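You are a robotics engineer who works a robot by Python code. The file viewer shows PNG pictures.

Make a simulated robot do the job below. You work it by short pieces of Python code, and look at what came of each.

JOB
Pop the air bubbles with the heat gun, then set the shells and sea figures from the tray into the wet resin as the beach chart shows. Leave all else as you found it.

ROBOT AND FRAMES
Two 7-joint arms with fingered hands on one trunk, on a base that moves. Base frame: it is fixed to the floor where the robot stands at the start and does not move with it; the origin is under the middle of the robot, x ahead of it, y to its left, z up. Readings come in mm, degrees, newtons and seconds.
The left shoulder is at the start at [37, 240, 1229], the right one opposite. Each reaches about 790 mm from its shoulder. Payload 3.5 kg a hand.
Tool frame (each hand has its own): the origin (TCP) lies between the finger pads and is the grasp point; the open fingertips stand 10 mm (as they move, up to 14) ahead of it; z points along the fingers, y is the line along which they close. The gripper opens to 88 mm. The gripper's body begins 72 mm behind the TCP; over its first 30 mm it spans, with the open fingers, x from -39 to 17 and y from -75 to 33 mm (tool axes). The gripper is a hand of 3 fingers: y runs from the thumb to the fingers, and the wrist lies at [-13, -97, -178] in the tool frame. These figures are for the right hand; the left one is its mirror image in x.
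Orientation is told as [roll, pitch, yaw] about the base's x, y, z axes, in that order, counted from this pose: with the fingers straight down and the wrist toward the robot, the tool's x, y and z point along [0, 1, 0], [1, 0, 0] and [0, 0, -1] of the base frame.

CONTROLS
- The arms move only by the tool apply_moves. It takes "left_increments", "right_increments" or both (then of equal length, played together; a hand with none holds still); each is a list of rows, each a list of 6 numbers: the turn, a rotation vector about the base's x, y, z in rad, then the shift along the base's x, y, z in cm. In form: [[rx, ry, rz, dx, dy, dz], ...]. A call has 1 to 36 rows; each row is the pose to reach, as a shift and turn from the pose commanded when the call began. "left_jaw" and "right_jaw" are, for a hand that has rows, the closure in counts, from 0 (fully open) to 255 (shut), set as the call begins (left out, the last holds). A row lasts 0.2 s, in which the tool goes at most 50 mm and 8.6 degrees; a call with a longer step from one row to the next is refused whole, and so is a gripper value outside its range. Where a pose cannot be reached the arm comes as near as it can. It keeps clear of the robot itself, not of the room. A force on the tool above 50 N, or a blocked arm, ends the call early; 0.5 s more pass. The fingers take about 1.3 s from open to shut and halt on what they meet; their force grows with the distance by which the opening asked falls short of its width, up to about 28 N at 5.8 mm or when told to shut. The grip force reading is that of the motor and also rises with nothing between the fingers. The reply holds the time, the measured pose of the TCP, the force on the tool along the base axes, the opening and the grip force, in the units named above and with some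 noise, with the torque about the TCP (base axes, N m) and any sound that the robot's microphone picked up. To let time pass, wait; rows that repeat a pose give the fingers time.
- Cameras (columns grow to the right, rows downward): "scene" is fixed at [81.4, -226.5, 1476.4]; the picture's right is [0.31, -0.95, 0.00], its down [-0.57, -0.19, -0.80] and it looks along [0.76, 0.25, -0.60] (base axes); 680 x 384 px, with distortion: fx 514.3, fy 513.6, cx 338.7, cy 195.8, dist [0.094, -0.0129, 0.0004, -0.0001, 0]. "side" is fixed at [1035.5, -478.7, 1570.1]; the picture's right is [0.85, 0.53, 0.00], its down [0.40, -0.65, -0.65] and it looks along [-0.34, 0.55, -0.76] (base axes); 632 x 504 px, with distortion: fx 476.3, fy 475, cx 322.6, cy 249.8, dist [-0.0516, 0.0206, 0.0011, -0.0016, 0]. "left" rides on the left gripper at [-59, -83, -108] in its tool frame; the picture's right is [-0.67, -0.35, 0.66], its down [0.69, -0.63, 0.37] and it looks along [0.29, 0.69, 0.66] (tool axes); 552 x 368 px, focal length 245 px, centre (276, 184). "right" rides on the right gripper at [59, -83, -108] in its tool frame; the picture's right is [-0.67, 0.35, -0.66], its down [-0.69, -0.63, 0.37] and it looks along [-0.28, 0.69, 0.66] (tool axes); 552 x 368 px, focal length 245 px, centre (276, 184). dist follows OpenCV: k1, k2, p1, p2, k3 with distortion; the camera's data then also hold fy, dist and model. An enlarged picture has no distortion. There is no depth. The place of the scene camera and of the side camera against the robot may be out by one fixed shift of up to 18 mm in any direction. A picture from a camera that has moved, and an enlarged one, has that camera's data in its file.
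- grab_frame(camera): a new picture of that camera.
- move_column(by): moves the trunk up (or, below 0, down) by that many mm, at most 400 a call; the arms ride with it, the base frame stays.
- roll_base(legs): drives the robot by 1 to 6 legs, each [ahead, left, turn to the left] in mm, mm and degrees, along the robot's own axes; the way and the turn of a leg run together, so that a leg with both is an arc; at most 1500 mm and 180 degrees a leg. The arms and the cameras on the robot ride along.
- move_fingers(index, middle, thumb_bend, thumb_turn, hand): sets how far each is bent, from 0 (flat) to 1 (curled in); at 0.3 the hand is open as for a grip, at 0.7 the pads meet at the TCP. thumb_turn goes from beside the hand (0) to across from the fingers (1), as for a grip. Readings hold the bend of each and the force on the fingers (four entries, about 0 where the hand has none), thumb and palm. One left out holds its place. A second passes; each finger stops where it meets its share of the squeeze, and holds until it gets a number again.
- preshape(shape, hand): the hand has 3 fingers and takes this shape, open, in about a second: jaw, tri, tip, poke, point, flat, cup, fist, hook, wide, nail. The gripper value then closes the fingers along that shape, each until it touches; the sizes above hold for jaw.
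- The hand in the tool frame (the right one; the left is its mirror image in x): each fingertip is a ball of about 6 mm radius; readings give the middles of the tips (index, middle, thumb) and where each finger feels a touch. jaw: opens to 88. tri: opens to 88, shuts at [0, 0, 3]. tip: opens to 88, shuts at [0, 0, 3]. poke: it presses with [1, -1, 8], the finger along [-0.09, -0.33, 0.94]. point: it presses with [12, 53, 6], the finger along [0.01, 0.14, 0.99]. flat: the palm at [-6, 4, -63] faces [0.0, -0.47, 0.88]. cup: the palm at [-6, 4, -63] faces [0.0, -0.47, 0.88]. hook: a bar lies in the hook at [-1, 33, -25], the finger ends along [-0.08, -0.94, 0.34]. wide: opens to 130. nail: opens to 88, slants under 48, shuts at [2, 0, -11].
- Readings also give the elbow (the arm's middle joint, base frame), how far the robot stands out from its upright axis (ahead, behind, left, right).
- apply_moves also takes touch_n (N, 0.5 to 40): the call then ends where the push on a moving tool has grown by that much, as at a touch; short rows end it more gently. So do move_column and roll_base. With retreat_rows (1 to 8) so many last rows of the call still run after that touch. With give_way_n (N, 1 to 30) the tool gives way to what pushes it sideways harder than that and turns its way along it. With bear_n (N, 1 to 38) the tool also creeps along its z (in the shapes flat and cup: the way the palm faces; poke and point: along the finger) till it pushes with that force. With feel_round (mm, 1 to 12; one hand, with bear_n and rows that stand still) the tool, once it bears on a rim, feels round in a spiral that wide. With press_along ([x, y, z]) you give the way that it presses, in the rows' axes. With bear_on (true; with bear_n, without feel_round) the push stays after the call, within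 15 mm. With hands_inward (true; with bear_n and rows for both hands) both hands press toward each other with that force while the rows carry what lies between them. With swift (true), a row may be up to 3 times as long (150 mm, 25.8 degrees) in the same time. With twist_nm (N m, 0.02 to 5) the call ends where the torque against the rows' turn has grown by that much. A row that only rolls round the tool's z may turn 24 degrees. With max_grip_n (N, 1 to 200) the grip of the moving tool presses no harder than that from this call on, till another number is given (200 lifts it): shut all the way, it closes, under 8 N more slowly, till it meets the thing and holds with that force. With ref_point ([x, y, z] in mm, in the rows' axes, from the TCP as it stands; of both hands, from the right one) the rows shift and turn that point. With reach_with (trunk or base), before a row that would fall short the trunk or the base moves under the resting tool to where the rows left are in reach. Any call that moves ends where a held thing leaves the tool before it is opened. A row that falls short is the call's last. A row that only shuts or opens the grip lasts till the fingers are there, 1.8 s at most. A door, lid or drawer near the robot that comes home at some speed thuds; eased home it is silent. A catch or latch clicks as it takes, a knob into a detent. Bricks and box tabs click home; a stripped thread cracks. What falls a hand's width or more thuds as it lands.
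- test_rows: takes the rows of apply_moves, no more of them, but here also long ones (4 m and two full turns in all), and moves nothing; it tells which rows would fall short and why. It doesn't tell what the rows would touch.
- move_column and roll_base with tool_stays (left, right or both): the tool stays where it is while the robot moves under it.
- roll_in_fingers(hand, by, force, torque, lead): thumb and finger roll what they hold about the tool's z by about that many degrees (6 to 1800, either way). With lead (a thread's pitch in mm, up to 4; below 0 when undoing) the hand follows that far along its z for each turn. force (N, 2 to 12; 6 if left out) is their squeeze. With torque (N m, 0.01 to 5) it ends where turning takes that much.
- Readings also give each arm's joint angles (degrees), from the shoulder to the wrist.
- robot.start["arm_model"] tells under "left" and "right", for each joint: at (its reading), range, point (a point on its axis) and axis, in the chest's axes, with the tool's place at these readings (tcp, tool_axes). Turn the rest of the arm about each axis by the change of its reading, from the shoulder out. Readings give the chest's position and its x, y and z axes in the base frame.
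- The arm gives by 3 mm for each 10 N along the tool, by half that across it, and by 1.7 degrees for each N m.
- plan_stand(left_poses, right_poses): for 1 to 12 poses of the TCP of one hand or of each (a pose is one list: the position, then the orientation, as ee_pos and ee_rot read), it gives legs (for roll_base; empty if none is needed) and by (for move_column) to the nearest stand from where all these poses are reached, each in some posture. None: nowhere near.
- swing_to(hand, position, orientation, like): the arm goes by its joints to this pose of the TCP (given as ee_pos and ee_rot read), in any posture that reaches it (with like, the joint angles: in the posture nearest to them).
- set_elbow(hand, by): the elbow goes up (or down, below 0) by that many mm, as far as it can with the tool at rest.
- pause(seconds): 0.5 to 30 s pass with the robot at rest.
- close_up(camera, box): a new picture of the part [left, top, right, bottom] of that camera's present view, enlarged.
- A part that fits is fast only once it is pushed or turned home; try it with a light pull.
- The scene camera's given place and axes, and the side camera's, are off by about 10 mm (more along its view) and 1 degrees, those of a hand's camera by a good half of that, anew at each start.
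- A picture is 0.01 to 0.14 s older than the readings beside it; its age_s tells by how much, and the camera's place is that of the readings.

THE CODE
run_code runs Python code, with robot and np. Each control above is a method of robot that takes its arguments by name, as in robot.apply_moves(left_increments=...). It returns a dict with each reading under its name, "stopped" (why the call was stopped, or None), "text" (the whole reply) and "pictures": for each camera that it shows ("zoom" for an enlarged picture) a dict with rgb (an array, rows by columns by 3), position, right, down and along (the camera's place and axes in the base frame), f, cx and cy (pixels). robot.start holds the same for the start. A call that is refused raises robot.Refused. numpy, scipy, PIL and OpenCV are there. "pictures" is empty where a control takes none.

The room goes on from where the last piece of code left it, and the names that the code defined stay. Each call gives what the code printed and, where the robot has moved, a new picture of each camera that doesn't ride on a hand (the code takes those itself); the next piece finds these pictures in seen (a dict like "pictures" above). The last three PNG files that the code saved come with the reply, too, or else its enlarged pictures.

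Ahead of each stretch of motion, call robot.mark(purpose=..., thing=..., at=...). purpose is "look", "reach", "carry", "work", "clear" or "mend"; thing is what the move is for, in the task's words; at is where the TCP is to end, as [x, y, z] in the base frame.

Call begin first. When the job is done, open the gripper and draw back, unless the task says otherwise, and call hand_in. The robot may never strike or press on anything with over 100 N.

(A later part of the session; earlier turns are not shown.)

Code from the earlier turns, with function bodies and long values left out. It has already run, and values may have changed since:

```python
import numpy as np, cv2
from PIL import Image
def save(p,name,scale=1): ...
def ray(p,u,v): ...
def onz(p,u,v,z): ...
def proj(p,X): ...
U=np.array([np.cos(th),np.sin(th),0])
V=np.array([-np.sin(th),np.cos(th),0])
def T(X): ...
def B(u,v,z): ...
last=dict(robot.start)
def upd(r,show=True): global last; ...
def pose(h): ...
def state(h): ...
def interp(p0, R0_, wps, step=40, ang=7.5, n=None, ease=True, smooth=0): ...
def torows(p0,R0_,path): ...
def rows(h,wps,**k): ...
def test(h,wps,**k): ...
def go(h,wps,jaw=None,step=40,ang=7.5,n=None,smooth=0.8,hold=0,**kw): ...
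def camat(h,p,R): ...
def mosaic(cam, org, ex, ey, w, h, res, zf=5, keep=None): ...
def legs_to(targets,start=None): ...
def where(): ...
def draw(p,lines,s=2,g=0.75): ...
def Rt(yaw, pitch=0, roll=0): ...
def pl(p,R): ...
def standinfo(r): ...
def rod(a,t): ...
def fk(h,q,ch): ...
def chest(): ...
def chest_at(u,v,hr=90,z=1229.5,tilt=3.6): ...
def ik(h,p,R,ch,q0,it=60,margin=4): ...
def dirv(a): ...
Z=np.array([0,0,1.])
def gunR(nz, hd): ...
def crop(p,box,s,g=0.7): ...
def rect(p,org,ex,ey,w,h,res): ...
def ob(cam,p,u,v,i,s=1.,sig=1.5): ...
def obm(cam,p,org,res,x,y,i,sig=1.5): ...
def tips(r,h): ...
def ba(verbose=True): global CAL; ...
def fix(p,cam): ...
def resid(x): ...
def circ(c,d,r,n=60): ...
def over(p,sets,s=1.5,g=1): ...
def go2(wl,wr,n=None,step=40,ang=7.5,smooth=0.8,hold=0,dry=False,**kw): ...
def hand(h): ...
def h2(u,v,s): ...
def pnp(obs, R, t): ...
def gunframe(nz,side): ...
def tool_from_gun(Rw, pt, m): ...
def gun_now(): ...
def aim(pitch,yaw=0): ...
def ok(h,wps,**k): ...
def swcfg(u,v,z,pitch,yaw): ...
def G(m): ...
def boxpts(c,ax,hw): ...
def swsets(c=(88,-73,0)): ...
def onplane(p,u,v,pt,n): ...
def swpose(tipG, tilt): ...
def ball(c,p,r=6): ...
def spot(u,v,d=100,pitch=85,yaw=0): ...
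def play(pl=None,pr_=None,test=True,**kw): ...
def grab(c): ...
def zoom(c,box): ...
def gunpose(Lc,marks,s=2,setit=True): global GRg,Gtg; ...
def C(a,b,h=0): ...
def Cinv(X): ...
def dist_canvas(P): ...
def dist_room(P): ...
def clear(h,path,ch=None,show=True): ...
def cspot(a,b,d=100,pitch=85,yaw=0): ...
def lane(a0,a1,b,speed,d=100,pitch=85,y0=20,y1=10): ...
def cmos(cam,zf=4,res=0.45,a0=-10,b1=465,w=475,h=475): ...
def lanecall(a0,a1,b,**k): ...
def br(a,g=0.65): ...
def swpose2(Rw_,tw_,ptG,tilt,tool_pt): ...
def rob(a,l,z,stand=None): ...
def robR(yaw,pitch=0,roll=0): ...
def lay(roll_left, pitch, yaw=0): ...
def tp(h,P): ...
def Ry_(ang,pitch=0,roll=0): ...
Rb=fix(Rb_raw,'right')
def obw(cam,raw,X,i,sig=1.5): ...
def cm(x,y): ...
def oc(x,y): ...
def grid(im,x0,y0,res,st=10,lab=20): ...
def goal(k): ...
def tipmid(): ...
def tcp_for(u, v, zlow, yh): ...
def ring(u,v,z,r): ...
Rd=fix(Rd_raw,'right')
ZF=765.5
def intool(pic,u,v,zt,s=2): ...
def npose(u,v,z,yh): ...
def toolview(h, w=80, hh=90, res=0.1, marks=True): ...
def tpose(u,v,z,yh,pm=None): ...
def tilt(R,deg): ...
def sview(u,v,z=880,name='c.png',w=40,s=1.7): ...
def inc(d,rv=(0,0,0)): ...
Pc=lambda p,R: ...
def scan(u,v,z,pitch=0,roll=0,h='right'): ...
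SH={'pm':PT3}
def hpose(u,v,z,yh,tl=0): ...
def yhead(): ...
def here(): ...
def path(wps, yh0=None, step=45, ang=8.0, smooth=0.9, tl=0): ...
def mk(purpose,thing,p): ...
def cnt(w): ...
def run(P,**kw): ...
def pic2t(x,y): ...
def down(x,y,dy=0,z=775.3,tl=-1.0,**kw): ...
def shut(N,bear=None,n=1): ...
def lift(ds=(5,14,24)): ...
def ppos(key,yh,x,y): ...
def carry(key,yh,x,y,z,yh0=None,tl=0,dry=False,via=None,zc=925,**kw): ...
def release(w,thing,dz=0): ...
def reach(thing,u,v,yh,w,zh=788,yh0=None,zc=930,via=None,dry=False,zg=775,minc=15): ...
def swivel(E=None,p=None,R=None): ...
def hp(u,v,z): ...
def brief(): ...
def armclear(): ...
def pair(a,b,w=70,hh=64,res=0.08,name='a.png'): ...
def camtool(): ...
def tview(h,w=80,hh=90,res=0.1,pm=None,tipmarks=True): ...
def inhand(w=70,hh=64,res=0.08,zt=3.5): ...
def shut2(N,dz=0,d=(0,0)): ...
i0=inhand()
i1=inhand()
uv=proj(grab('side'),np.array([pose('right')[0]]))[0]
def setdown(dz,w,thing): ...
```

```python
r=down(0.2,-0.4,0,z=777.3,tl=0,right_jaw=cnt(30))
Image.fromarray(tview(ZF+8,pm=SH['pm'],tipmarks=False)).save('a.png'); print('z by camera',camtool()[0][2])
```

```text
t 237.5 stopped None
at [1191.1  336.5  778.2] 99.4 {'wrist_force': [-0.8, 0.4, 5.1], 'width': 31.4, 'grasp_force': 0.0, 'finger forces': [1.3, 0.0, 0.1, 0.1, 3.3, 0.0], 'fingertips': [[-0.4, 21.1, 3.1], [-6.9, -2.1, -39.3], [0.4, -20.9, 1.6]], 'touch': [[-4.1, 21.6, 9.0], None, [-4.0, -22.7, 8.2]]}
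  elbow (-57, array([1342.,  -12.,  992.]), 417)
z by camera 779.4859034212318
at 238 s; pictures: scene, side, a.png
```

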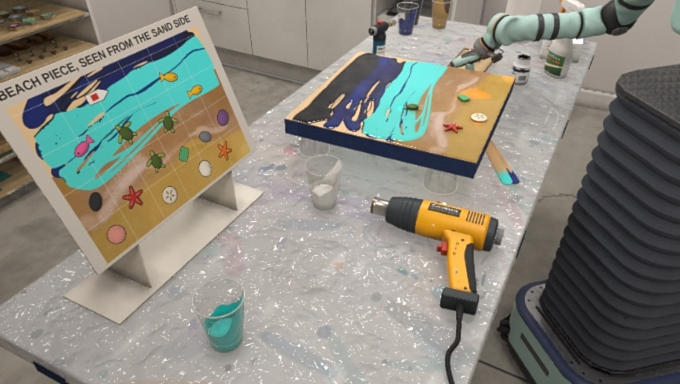

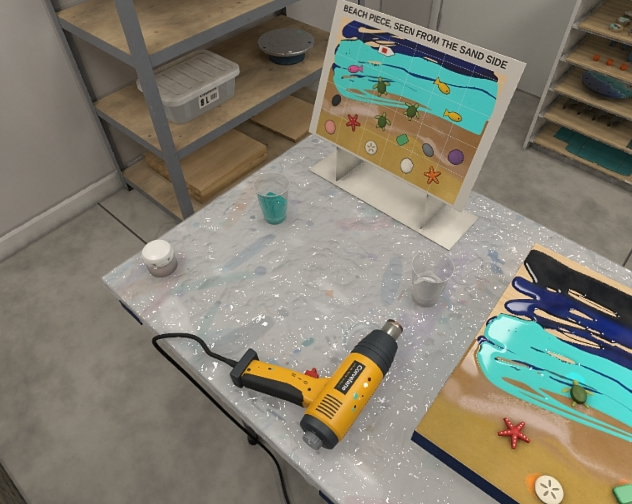

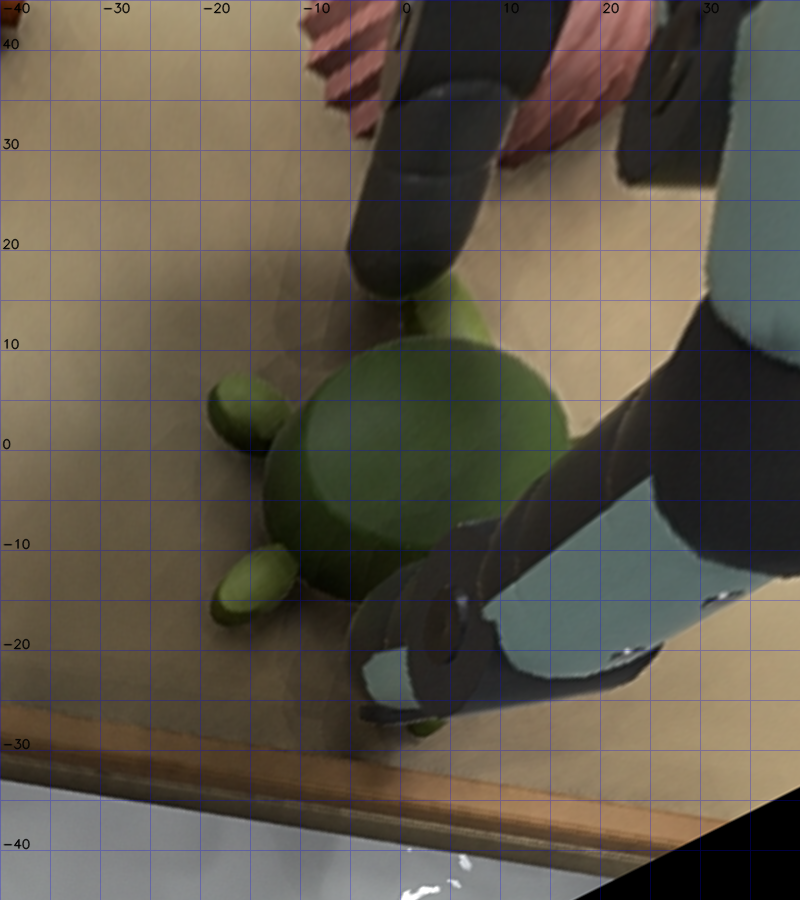

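```python
R=pose('right')[1]; d=R[:,0]*1.3
r=upd(robot.apply_moves(right_increments=[inc(d+Z*1.5),inc(d+Z*1.0),inc(d-Z*0.3)],right_jaw=cnt(25))); brief()
if last['right_wrist_force'][2]<2:
    r=shut(1.5); i0=inhand()
    g=goal('T2'); mk('carry','turtle',hpose(g[0],g[1],884,157)[0])
    r=lift((4,12,22)); i1=inhand(); pair(i0,i1)
else: Image.fromarray(tview(ZF+8,pm=SH['pm'],tipmarks=False)).save('a.png')
```

```text
t 238.5 stopped stopped in row 3 (right hand): the held thing left the tool; the commanded pose is now the measured one
at [1189.1  337.   778.3] 99.3 {'wrist_force': [0.5, -0.7, 0.2], 'width': 28.4, 'grasp_force': 1.7, 'finger forces': [0.1, 0.1, 0.0, 0.0, 0.1, 0.0], 'fingertips': [[1.2, 18.0, 3.7], [-7.0, -2.9, -41.3], [0.1, -20.1, 2.1]], 'touch': [[-4.1, 21.6, 9.0], None, [-4.0, -22.7, 8.2]]}
  elbow (-56, array([1340.,  -11.,  990.]), 416)
t 239.8 stopped None
at [1189.   337.2  778.4] 99.3 {'wrist_force': [-0.4, -0.6, 0.0], 'width': 19.6, 'grasp_force': 1.9, 'finger forces': [1.5, 0.0, 0.0, 0.0, 1.4, 0.0], 'fingertips': [[-0.8, 14.2, 2.7], [-7.0, -2.9, -41.3], [0.1, -16.0, 2.7]], 'touch': [[-0.2, 10.4, 4.5], None, [0.0, -10.9, 2.8]]}
  elbow (-56, array([1338.,  -11.,  993.]), 416)
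t 240.9 stopped None
at [1190.5  335.6  799.8] 99.3 {'wrist_force': [0.7, -0.9, 0.1], 'width': 20.2, 'grasp_force': 1.5, 'finger forces': [1.4, 0.0, 0.0, 0.1, 1.4, 0.1], 'fingertips': [[-0.8, 14.2, 2.7], [-7.2, -2.4, -42.1], [0.1, -16.0, 2.7]], 'touch': [[-0.4, 9.5, 4.0], None, [0.3, -11.7, 2.3]]}
  elbow (-56, array([1348.,  -14.,  995.]), 402)
at 241 s; pictures: scene, side, a.png
```

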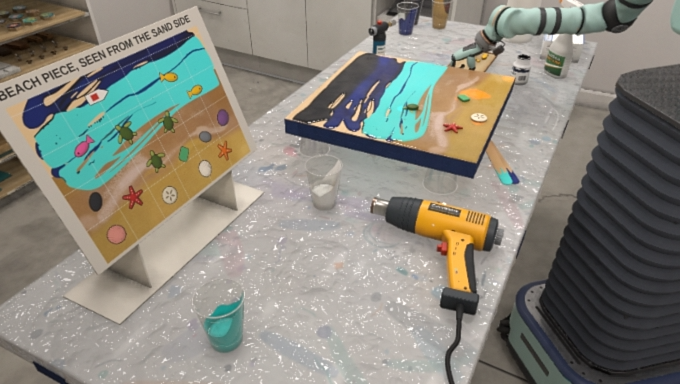

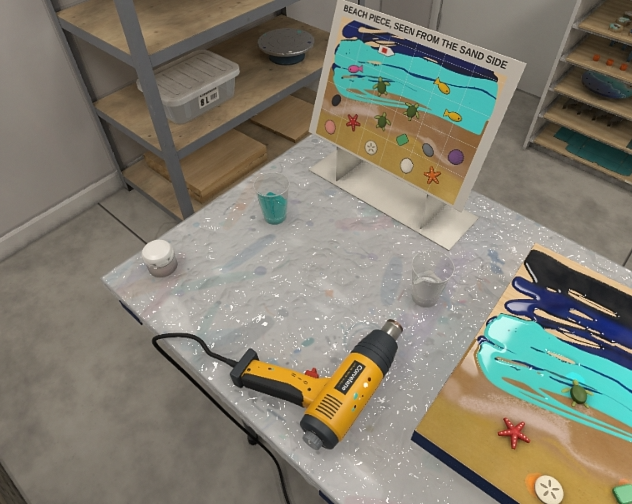

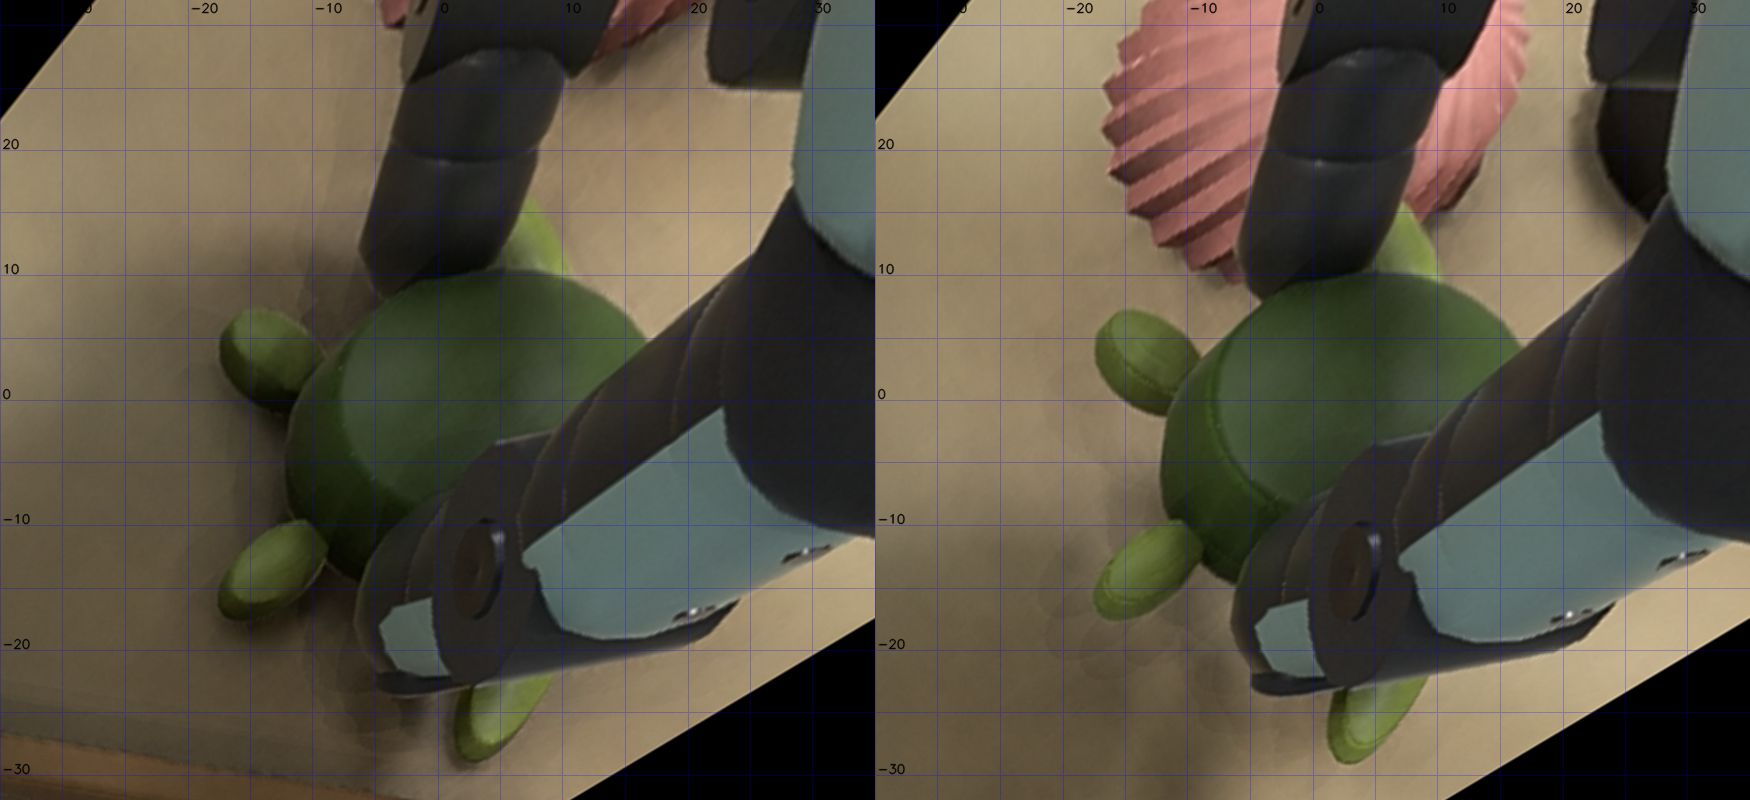

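```python
i0=inhand()
r=carry('T2',157,4.6,-0.7,889)
i1=inhand(); pair(i0,i1); z_=sview(*here(),w=35); print('z by camera',camtool()[0][2])
```

```text
right {'wrist': (115, 'canvas', 0), 'flange': (81, 'canvas', 0), 'cam': (51, 'canvas', 0), 'knuckles': (62, 'canvas', 13), 'forearm(low elbow)': (51, 'sprayh1', 5), 'elbow(low)': (39, 'sprayh1', 5)}
14 every row is in reach
t 244.2 stopped None
at [921.3 324.5 888.4] 157.0 {'wrist_force': [-0.3, -0.2, 0.1], 'width': 20.3, 'grasp_force': 1.9, 'finger forces': [1.2, 0.0, 0.0, 0.0, 1.2, 0.0], 'fingertips': [[-0.8, 14.2, 2.7], [-7.2, -2.4, -42.1], [0.1, -16.0, 2.7]], 'touch': [[-1.1, 10.1, 3.7], None, [0.3, -11.6, 3.9]]}
  elbow (-55, array([1251.,  146., 1030.]), 418)
z by camera 889.9525955445118
at 244 s; pictures: scene, side, a.png, c.png
```

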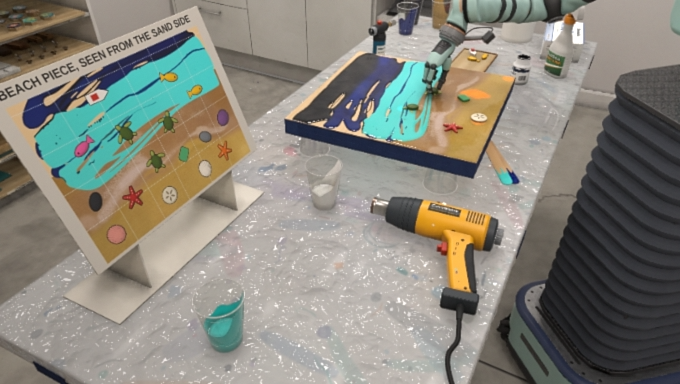

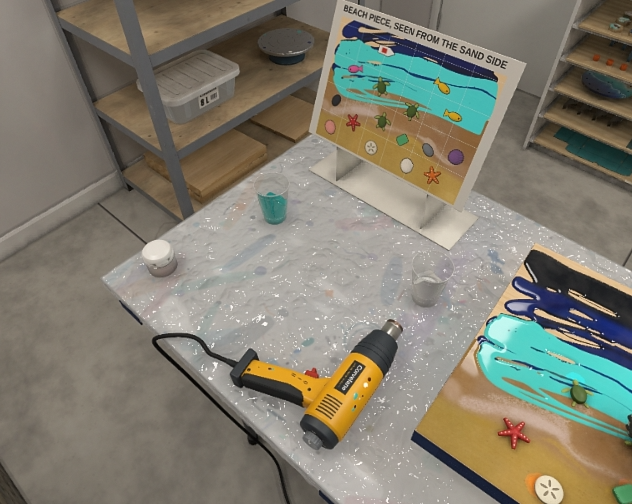

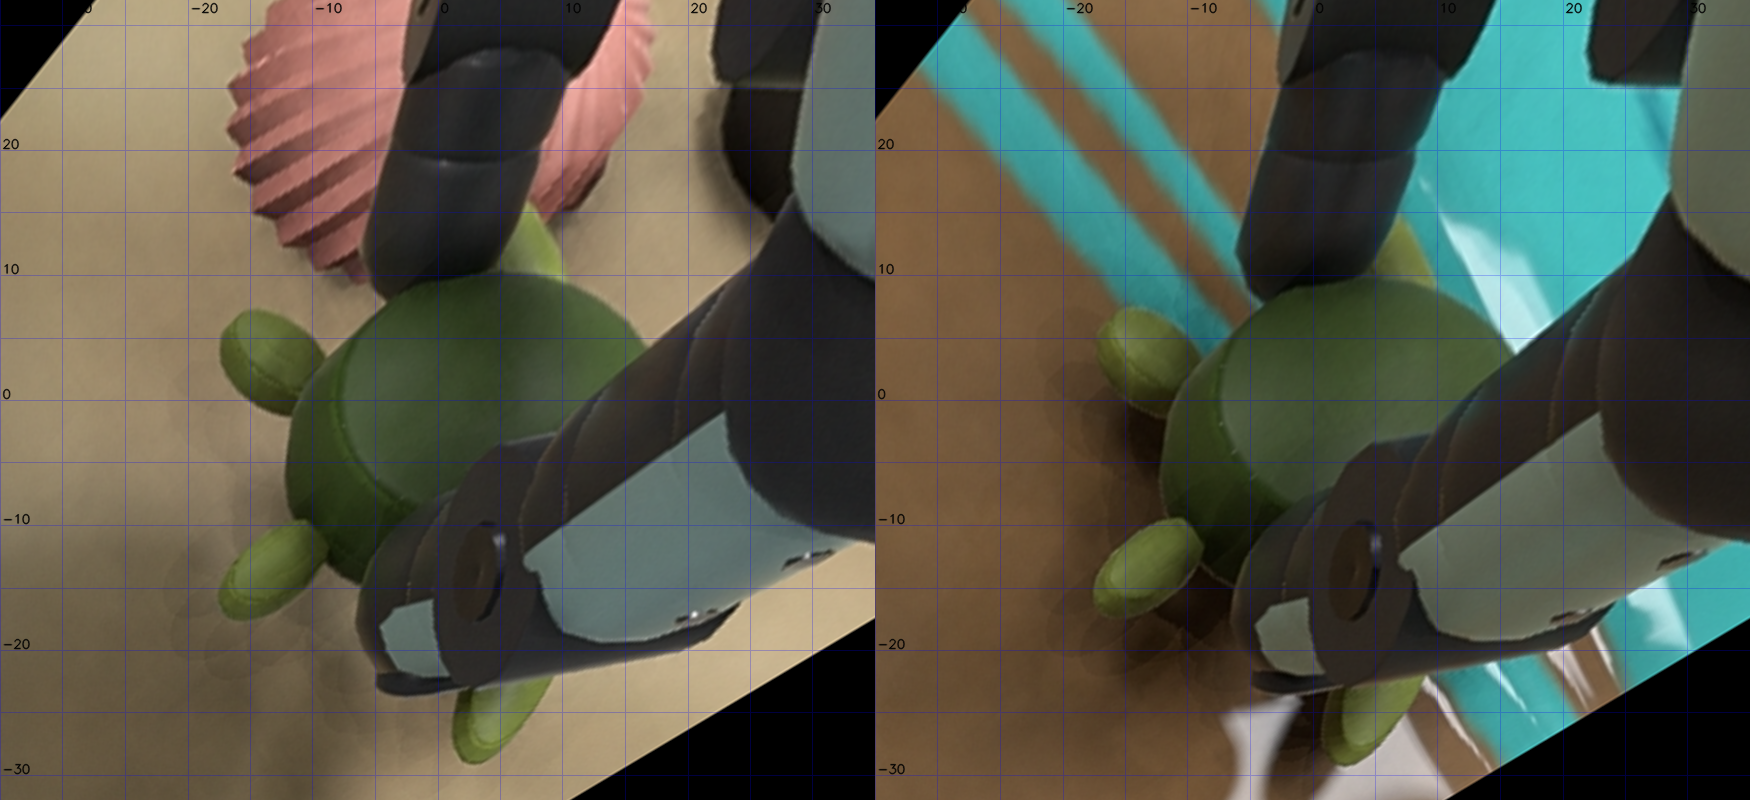

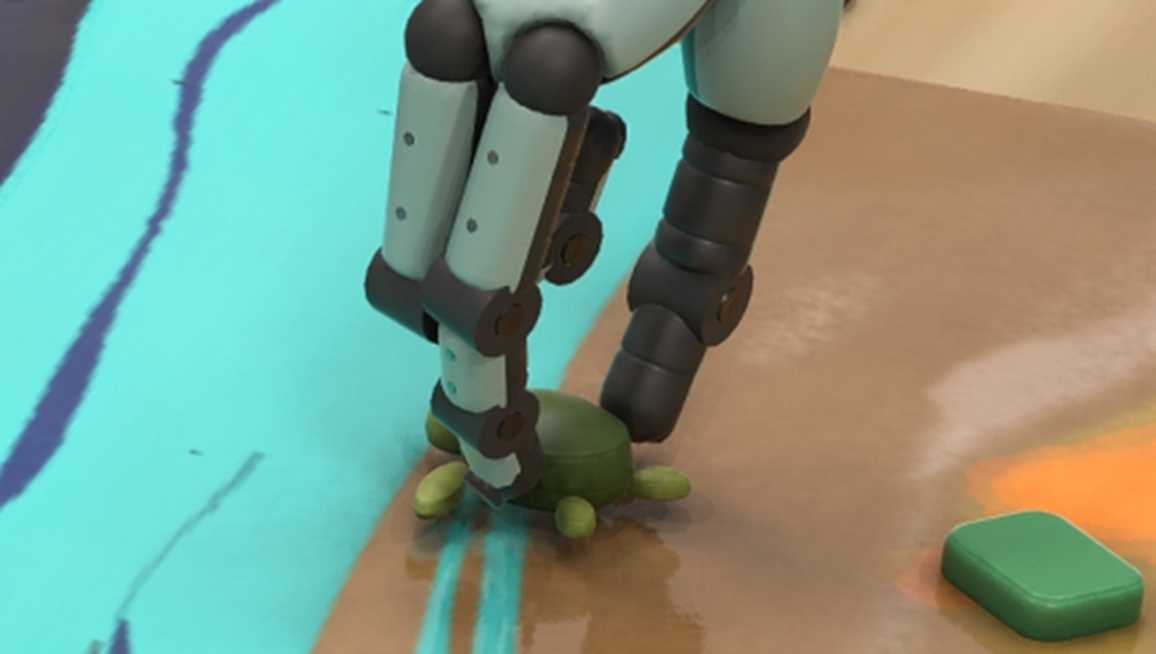

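```python
setdown(3.8,28,'turtle')
Image.fromarray(tview(878,pm=SH['pm'],tipmarks=False)).save('b.png')
r=reach('pink shell',1197,392,112,48,zh=803,via=[(921,324.5,910,157),(950,332,928,153),(1200,390,928,116)],minc=12); print(armclear())
Image.fromarray(tview(ZF+1,pm=SH['pm'],tipmarks=False)).save('a.png'); zsh=zoom('right',[205,190,295,280]); save(zsh,'c.png',2)
```

```text
t 245.2 stopped None
at [921.2 324.2 885.2] 157.0 {'wrist_force': [-0.1, -0.3, 0.3], 'width': 20.3, 'grasp_force': 1.2, 'finger forces': [1.2, 0.1, 0.0, 0.1, 1.1, 0.0], 'fingertips': [[-0.8, 14.2, 2.7], [-7.2, -2.4, -42.1], [0.1, -16.0, 2.7]], 'touch': [[-0.6, 10.1, 3.2], None, [0.1, -10.9, 3.3]]}
  elbow (-55, array([1250.,  147., 1028.]), 419)
t 246.3 stopped None
at [921.2 324.2 885.2] 157.0 {'wrist_force': [-0.2, 0.8, 0.1], 'width': 27.7, 'grasp_force': 0.1, 'finger forces': [0.0, 0.0, 0.0, 0.0, 0.0, 0.0], 'fingertips': [[-0.6, 19.1, 3.4], [-6.3, -3.0, -39.9], [0.1, -19.7, 2.1]], 'touch': [[-0.6, 10.1, 3.2], None, [0.1, -10.9, 3.3]]}
  elbow (-55, array([1250.,  147., 1028.]), 419)
right {'wrist': (106, 'canvas', 12), 'flange': (83, 'canvas', 12), 'cam': (45, 'canvas', 12), 'knuckles': (59, 'table', 12), 'forearm(low elbow)': (45, 'canvas', 12), 'elbow(low)': (37, 'sprayh1', 8)}
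12 every row is in reach
t 249.2 stopped None
at [1197.9  391.2  802.7] 112.4 {'wrist_force': [0.3, -0.4, -0.2], 'width': 46.4, 'grasp_force': 0.0, 'finger forces': [0.0, 0.0, 0.0, 0.0, 0.0, 0.0], 'fingertips': [[-0.6, 29.0, 3.6], [-6.3, -3.0, -39.9], [-0.1, -30.8, 2.0]], 'touch': [[-0.6, 10.1, 3.2], None, [0.1, -10.9, 3.3]]}
  elbow (-62, array([1348.,   45., 1020.]), 458)
{'sprayh1': 51}
at 249 s; pictures: scene, side, b.png, a.png, c.png
```

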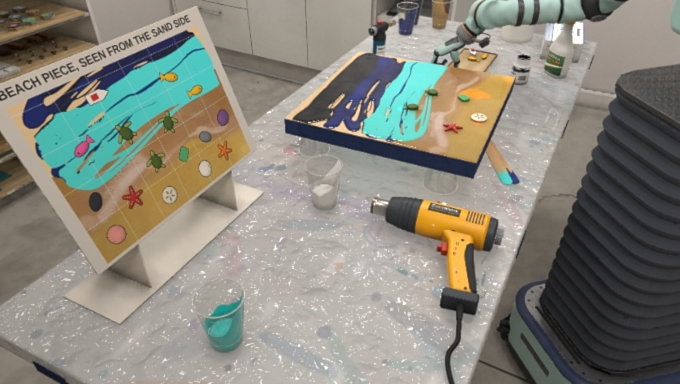

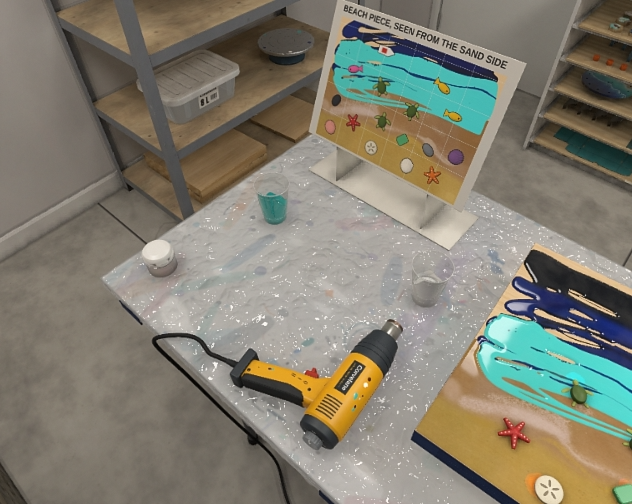

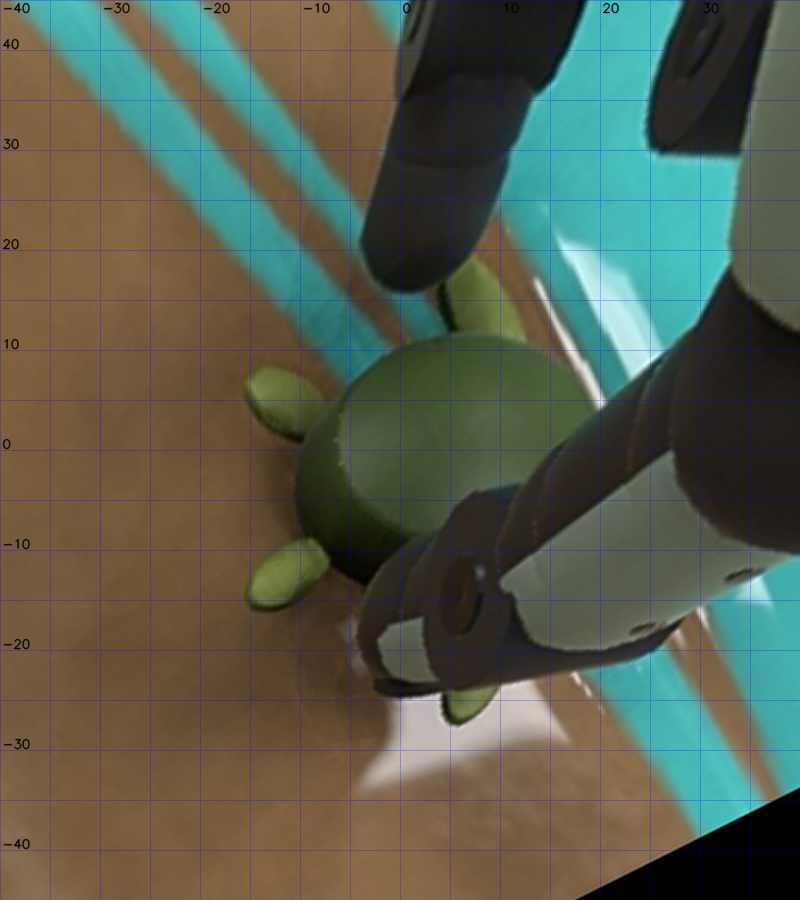

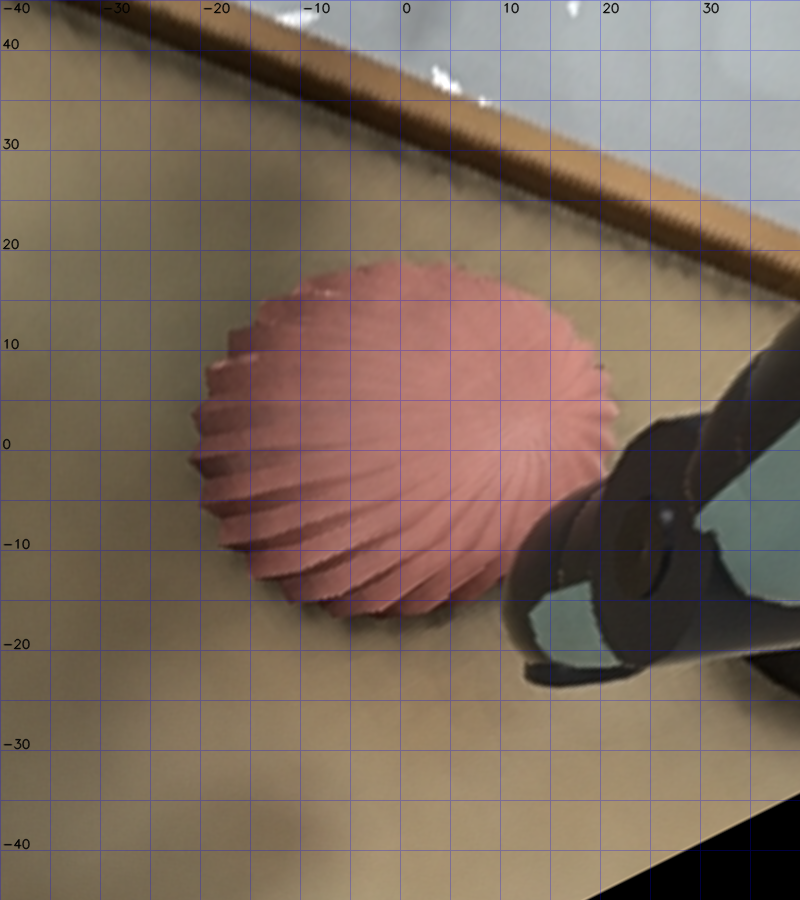

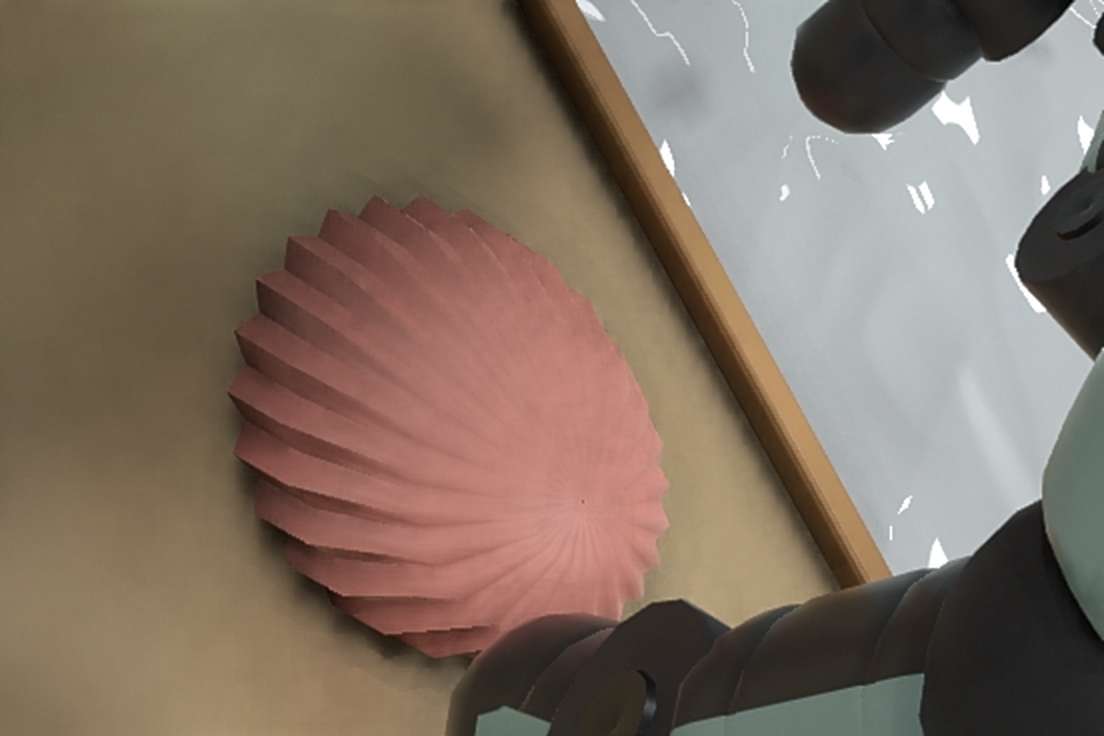

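```python
camA=Rb['position']; a0=B(1207.6,399,768)
o2,d2=ray(zsh,*h2(583,501,2)); d1=(a0-camA)/np.linalg.norm(a0-camA)
A=np.zeros((3,3)); b=np.zeros(3)
for o,d in ((camA,d1),(o2,d2)): M=np.eye(3)-np.outer(d,d); A+=M; b+=M@o
print(T(np.linalg.solve(A,b)),T(o2),T(camA))
for zz_ in (772,775,778): print(zz_,T(onz(zsh,*h2(583,501,2),zz_)),T(camA+d1*(zz_-camA[2])/d1[2]))
save(Rd,'a.png',2); print(T(Rd['position']))
Image.fromarray(grid(rect(zsh,B(1170,422,765),U,-V,60,56,0.07),1170,422,0.07,st=5,lab=10)).save('b.png')
Image.fromarray(grid(rect(Rd,B(1170,422,765),U,-V,60,56,0.07),1170,422,0.07,st=5,lab=10)).save('c.png')
```

```text
[1207.5  397.2  770.8] [1175.4  296.1  902.6] [1201.3  253.   982.8]
772 [1207.2  396.5  772. ] [1207.5  396.3  772. ]
775 [1206.4  394.2  775. ] [1207.4  394.2  775. ]
778 [1205.7  391.9  778. ] [1207.3  392.2  778. ]
[1162.4  356.5  891.2]
at 249 s; pictures: a.png, b.png, c.png
```

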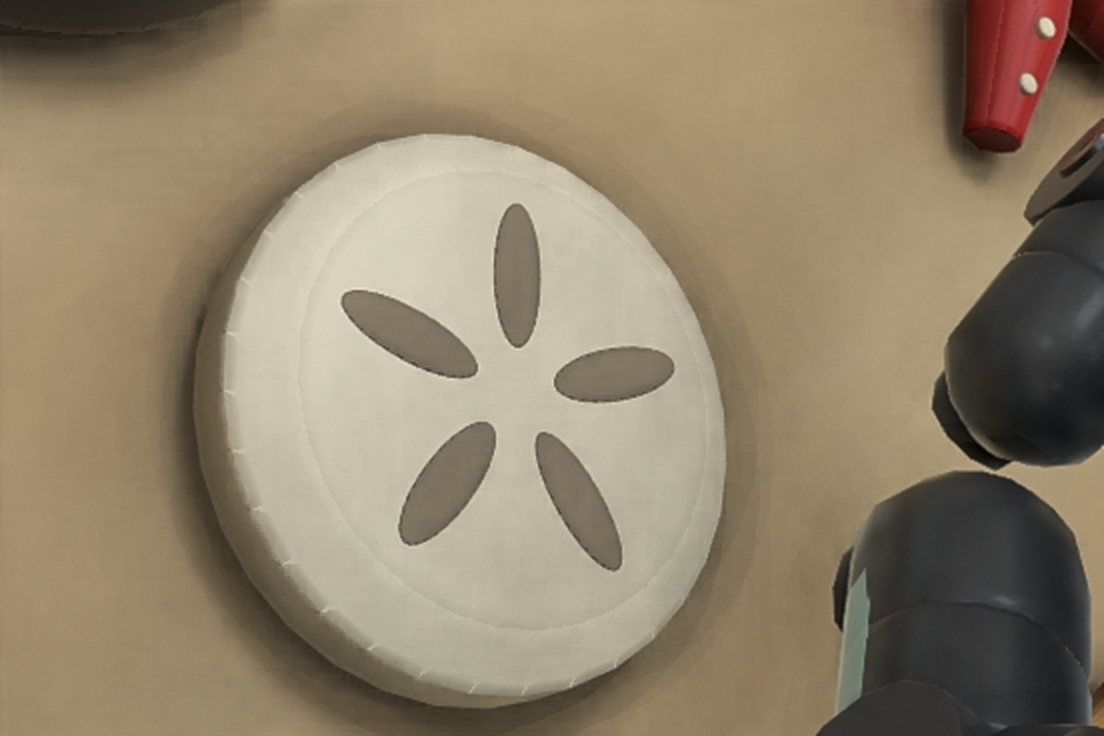

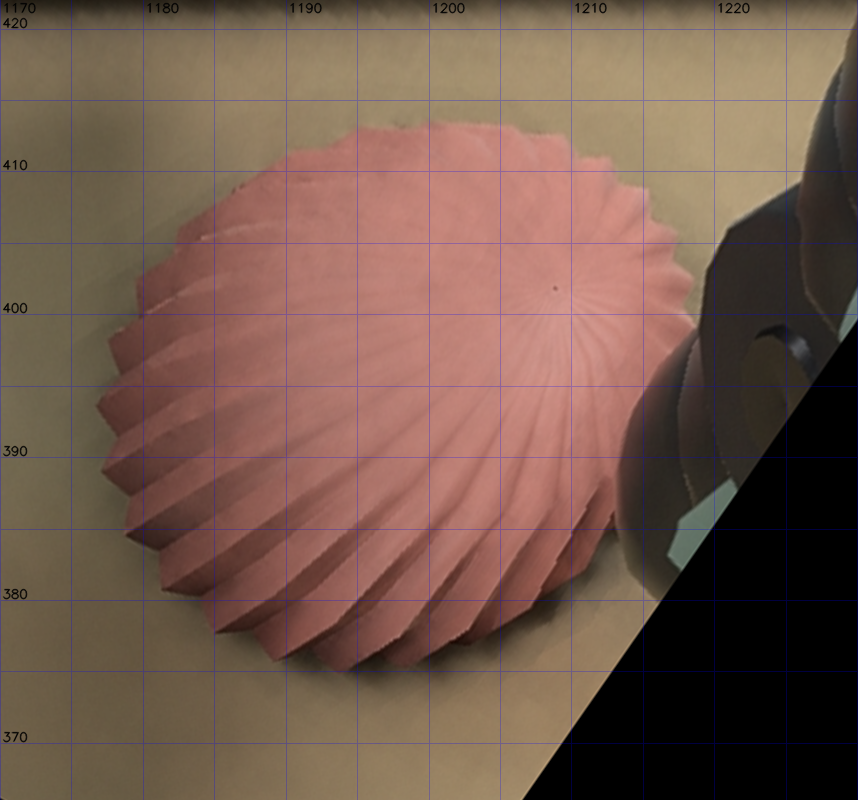

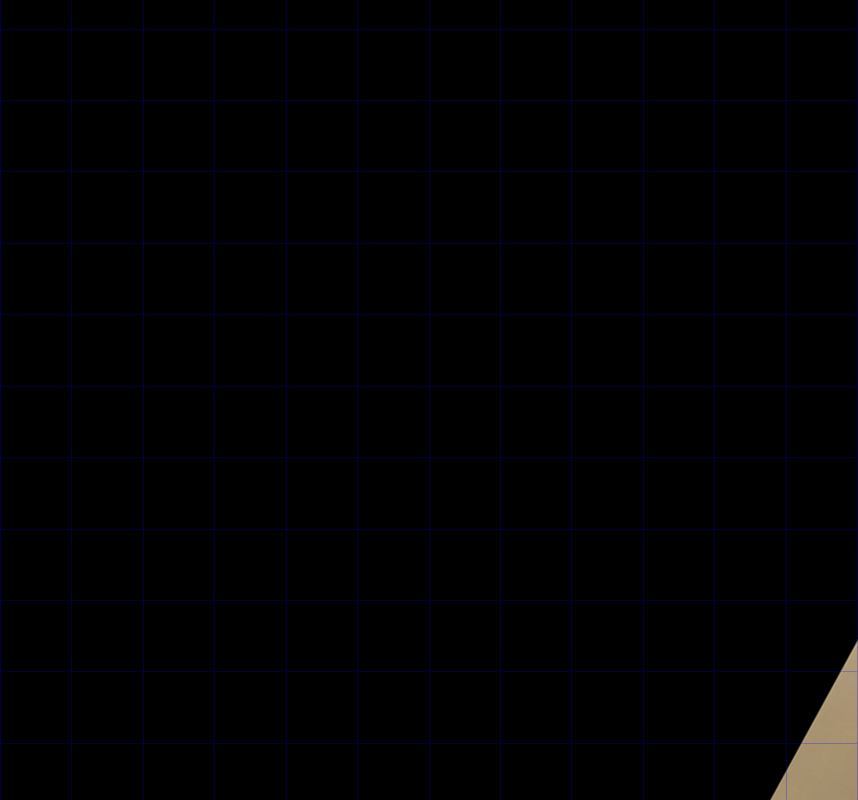

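```python
r=upd(robot.preshape(shape='nail',hand='right'))
SH['pm']=np.array([2.0,-2.4,0])
mk('reach','pink shell',hpose(1197.3,392,762,100)[0])
P=[hpose(1197.3,392,z,yh) for z,yh in ((800,109),(796,105),(789,102),(781,100),(774,100),(770,100))]; clear('right',P+[hpose(1197.3,392,762,100)])
r=run(P,right_jaw=cnt(37))
Image.fromarray(tview(ZF+1.5,pm=SH['pm'],tipmarks=False)).save('a.png'); print('z by camera',camtool()[0][2])
```

```text
t 250.1 stopped None
right {'wrist': (84, 'canvas', 6), 'flange': (71, 'canvas', 6), 'cam': (24, 'canvas', 6), 'knuckles': (46, 'table', 6), 'forearm(low elbow)': (37, 'canvas', 6), 'elbow(low)': (51, 'sprayh1', 0)}
t 252.6 stopped None
at [1197.8  392.3  769.5] 100.0 {'wrist_force': [-0.3, -0.4, 0.0], 'width': 39.0, 'grasp_force': 1.7, 'finger forces': [0.1, 0.0, 0.0, 0.1, 0.0, 0.0], 'fingertips': [[0.2, 24.6, -10.0], [-6.3, -3.6, -40.7], [0.5, -26.1, -11.7]], 'touch': [[-0.6, 10.1, 3.2], None, [0.1, -10.9, 3.3]]}
  elbow (-54, array([1319.,   32.,  994.]), 466)
z by camera 772.0944135633658
at 253 s; pictures: scene, side, a.png
```

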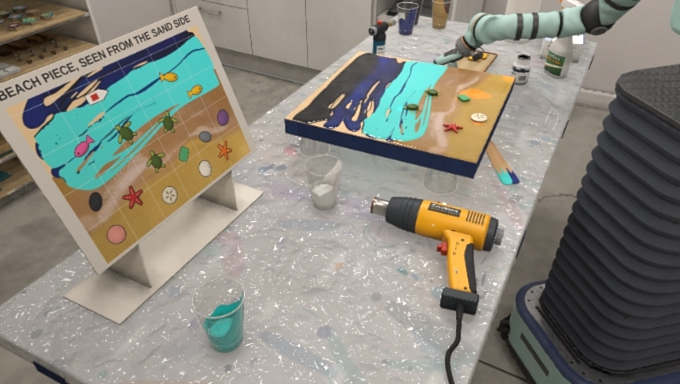

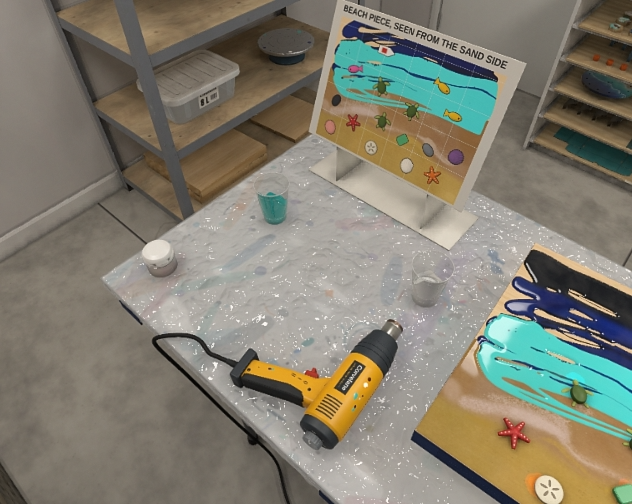

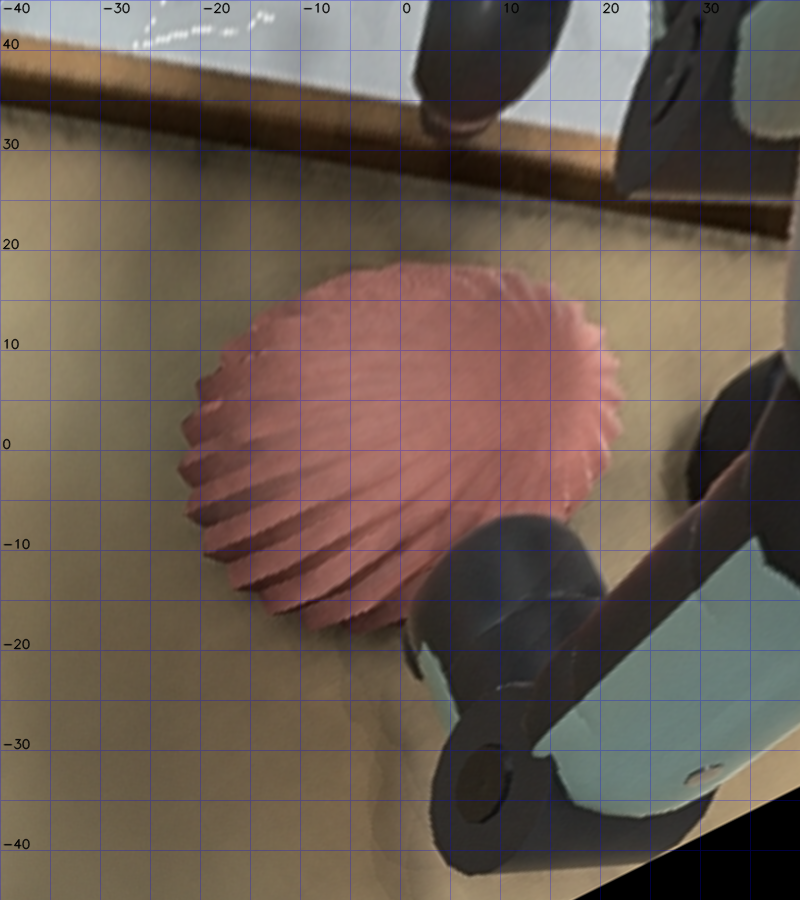

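```python
R=pose('right')[1]; d=R[:,0]*1.7-R[:,1]*0.3
r=upd(robot.apply_moves(right_increments=[inc(d-Z*2.5),inc(d-Z*6),inc(d-Z*7.5)])); brief()
r=upd(robot.apply_moves(right_increments=[[0]*6]*2,bear_n=3)); brief()
i0=inhand(zt=-5)
r=shut(2.5,bear=3,n=3); i1=inhand(zt=-5); pair(i0,i1)
```

```text
t 253.4 stopped None
at [1196.4  390.   763.9] 100.0 {'wrist_force': [-0.9, -0.8, 1.5], 'width': 37.8, 'grasp_force': 0.0, 'finger forces': [1.7, 0.0, 0.0, 0.0, 0.1, 0.0], 'fingertips': [[1.3, 24.6, -10.7], [-8.0, -3.1, -40.1], [0.5, -26.1, -11.7]], 'touch': [[-1.6, 28.1, -6.9], None, None]}
  elbow (-54, array([1321.,   31.,  990.]), 468)
t 254.1 stopped None
at [1196.2  389.6  763.4] 100.0 {'wrist_force': [-0.2, 0.3, 2.7], 'width': 37.9, 'grasp_force': 0.1, 'finger forces': [3.1, 0.0, 0.0, 0.0, 0.1, 0.0], 'fingertips': [[1.3, 24.6, -10.7], [-8.0, -3.1, -40.1], [0.5, -26.1, -11.7]], 'touch': [[-0.1, 28.4, -7.2], None, None]}
  elbow (-54, array([1318.,   31.,  990.]), 467)
t 255.5 stopped None
at [1195.6  391.3  762.9] 100.0 {'wrist_force': [-1.1, 0.0, 2.6], 'width': 29.9, 'grasp_force': 2.3, 'finger forces': [4.5, 0.1, 0.0, 0.0, 4.2, 0.0], 'fingertips': [[0.9, 20.0, -10.5], [-8.0, -2.7, -43.1], [1.1, -22.3, -12.1]], 'touch': [[1.3, 17.3, -6.4], None, [0.4, -17.8, -8.2]]}
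  elbow (-54, array([1318.,   31.,  990.]), 469)
at 256 s; pictures: scene, side, a.png
```

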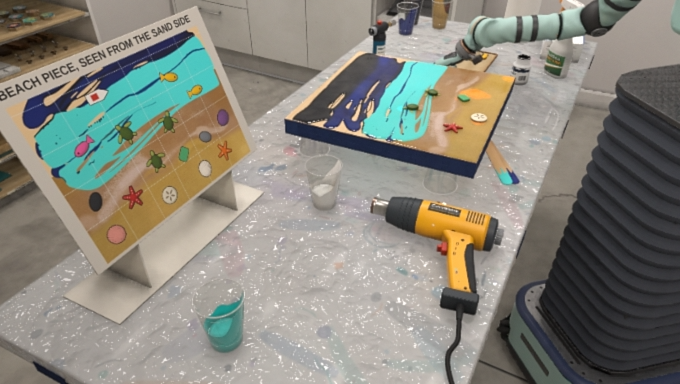

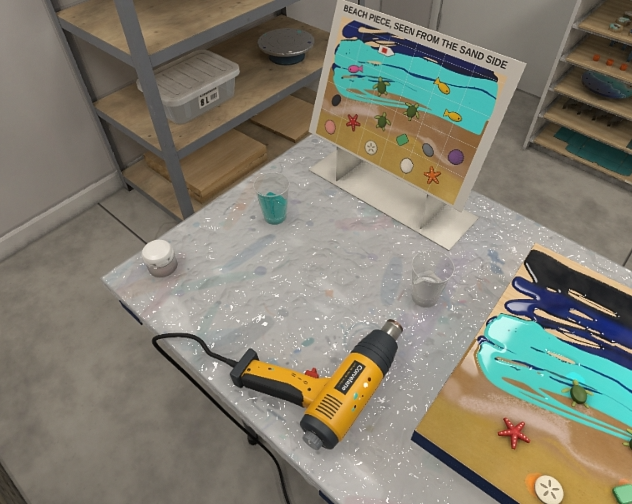

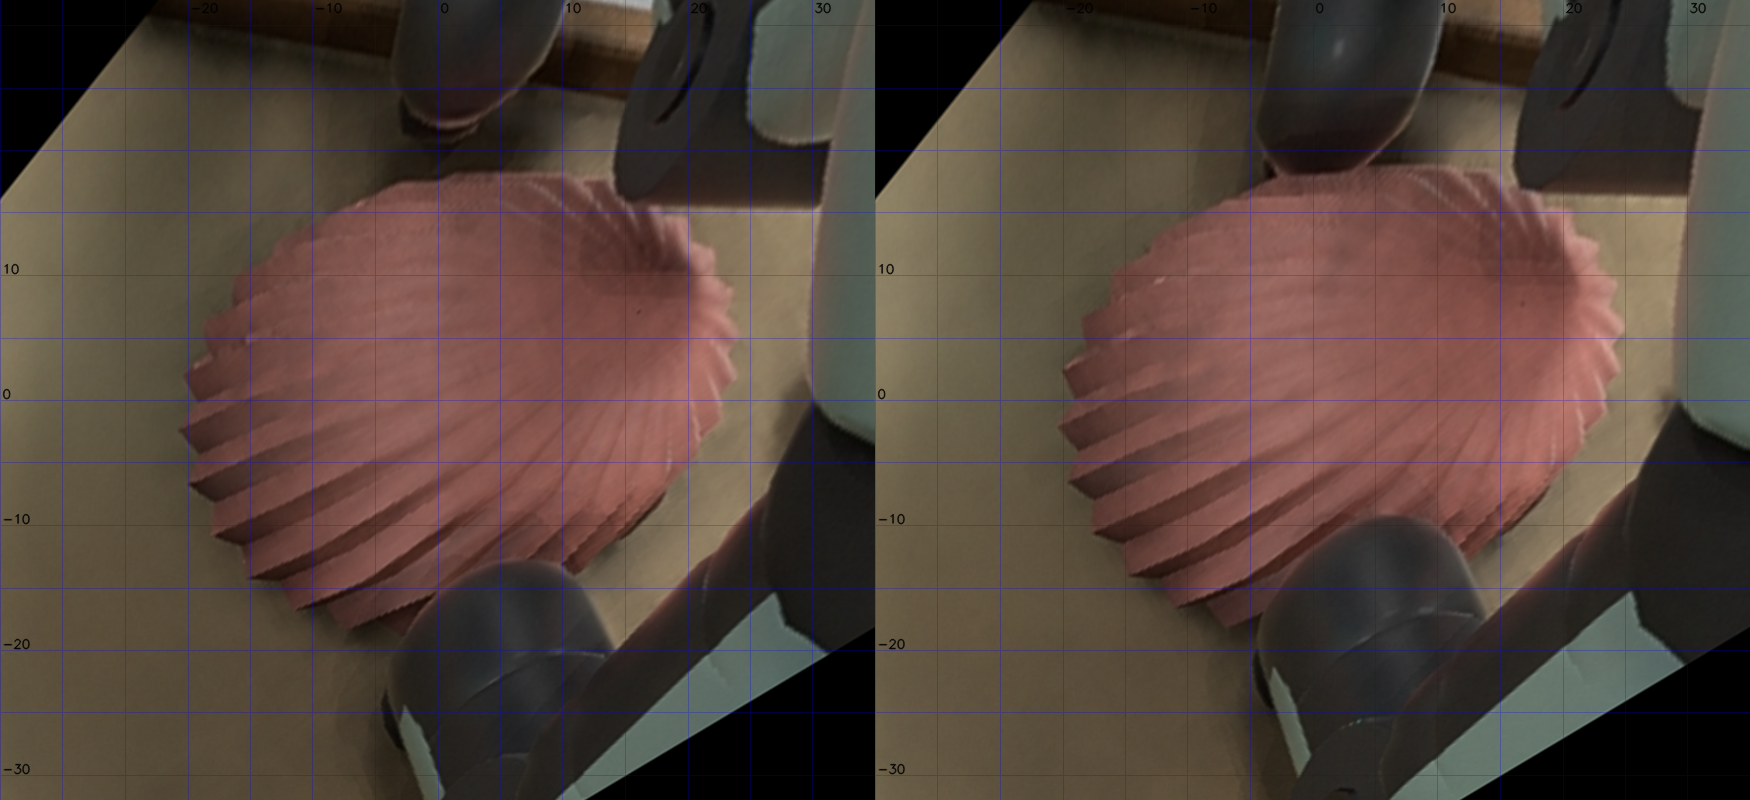

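```python
g=goal('pink'); mk('carry','pink shell',hpose(g[0],g[1],870,33)[0])
i0=i1; r=lift((4,12,22)); i1=inhand(zt=-5); pair(i0,i1)
for yh in (33,): print(robot.test_rows(right_increments=torows(*pose('right'),[hpose(1197,391,915,100),hpose(950,290,915,70),hpose(g[0],g[1],900,yh),hpose(g[0],g[1],870,yh)]))['text'][:300])
```

```text
t 256.8 stopped stopped in row 3 (right hand): the held thing left the tool; the commanded pose is now the measured one
at [1197.2  388.3  783.1] 99.9 {'wrist_force': [0.1, -0.4, 0.7], 'width': 18.3, 'grasp_force': 0.0, 'finger forces': [0.1, 0.1, 0.1, 0.1, 0.0, 0.1], 'fingertips': [[2.8, 12.5, -10.2], [-8.1, -3.0, -40.0], [2.1, -16.8, -10.6]], 'touch': [[1.3, 17.3, -6.4], None, [0.4, -17.8, -8.2]]}
  elbow (-55, array([1326.,   33.,  996.]), 456)
right hand would fall short: row 3, 4 (row 3: the arm would meet the robot's body; short by 76.0 mm and 10.0 degrees; another posture of the arm reaches the last pose; with reach_with the robot looks for a place from which the rows are in reach)
right fingertips at the last pose, as now bent (base f
at 257 s; pictures: scene, side, a.png
```

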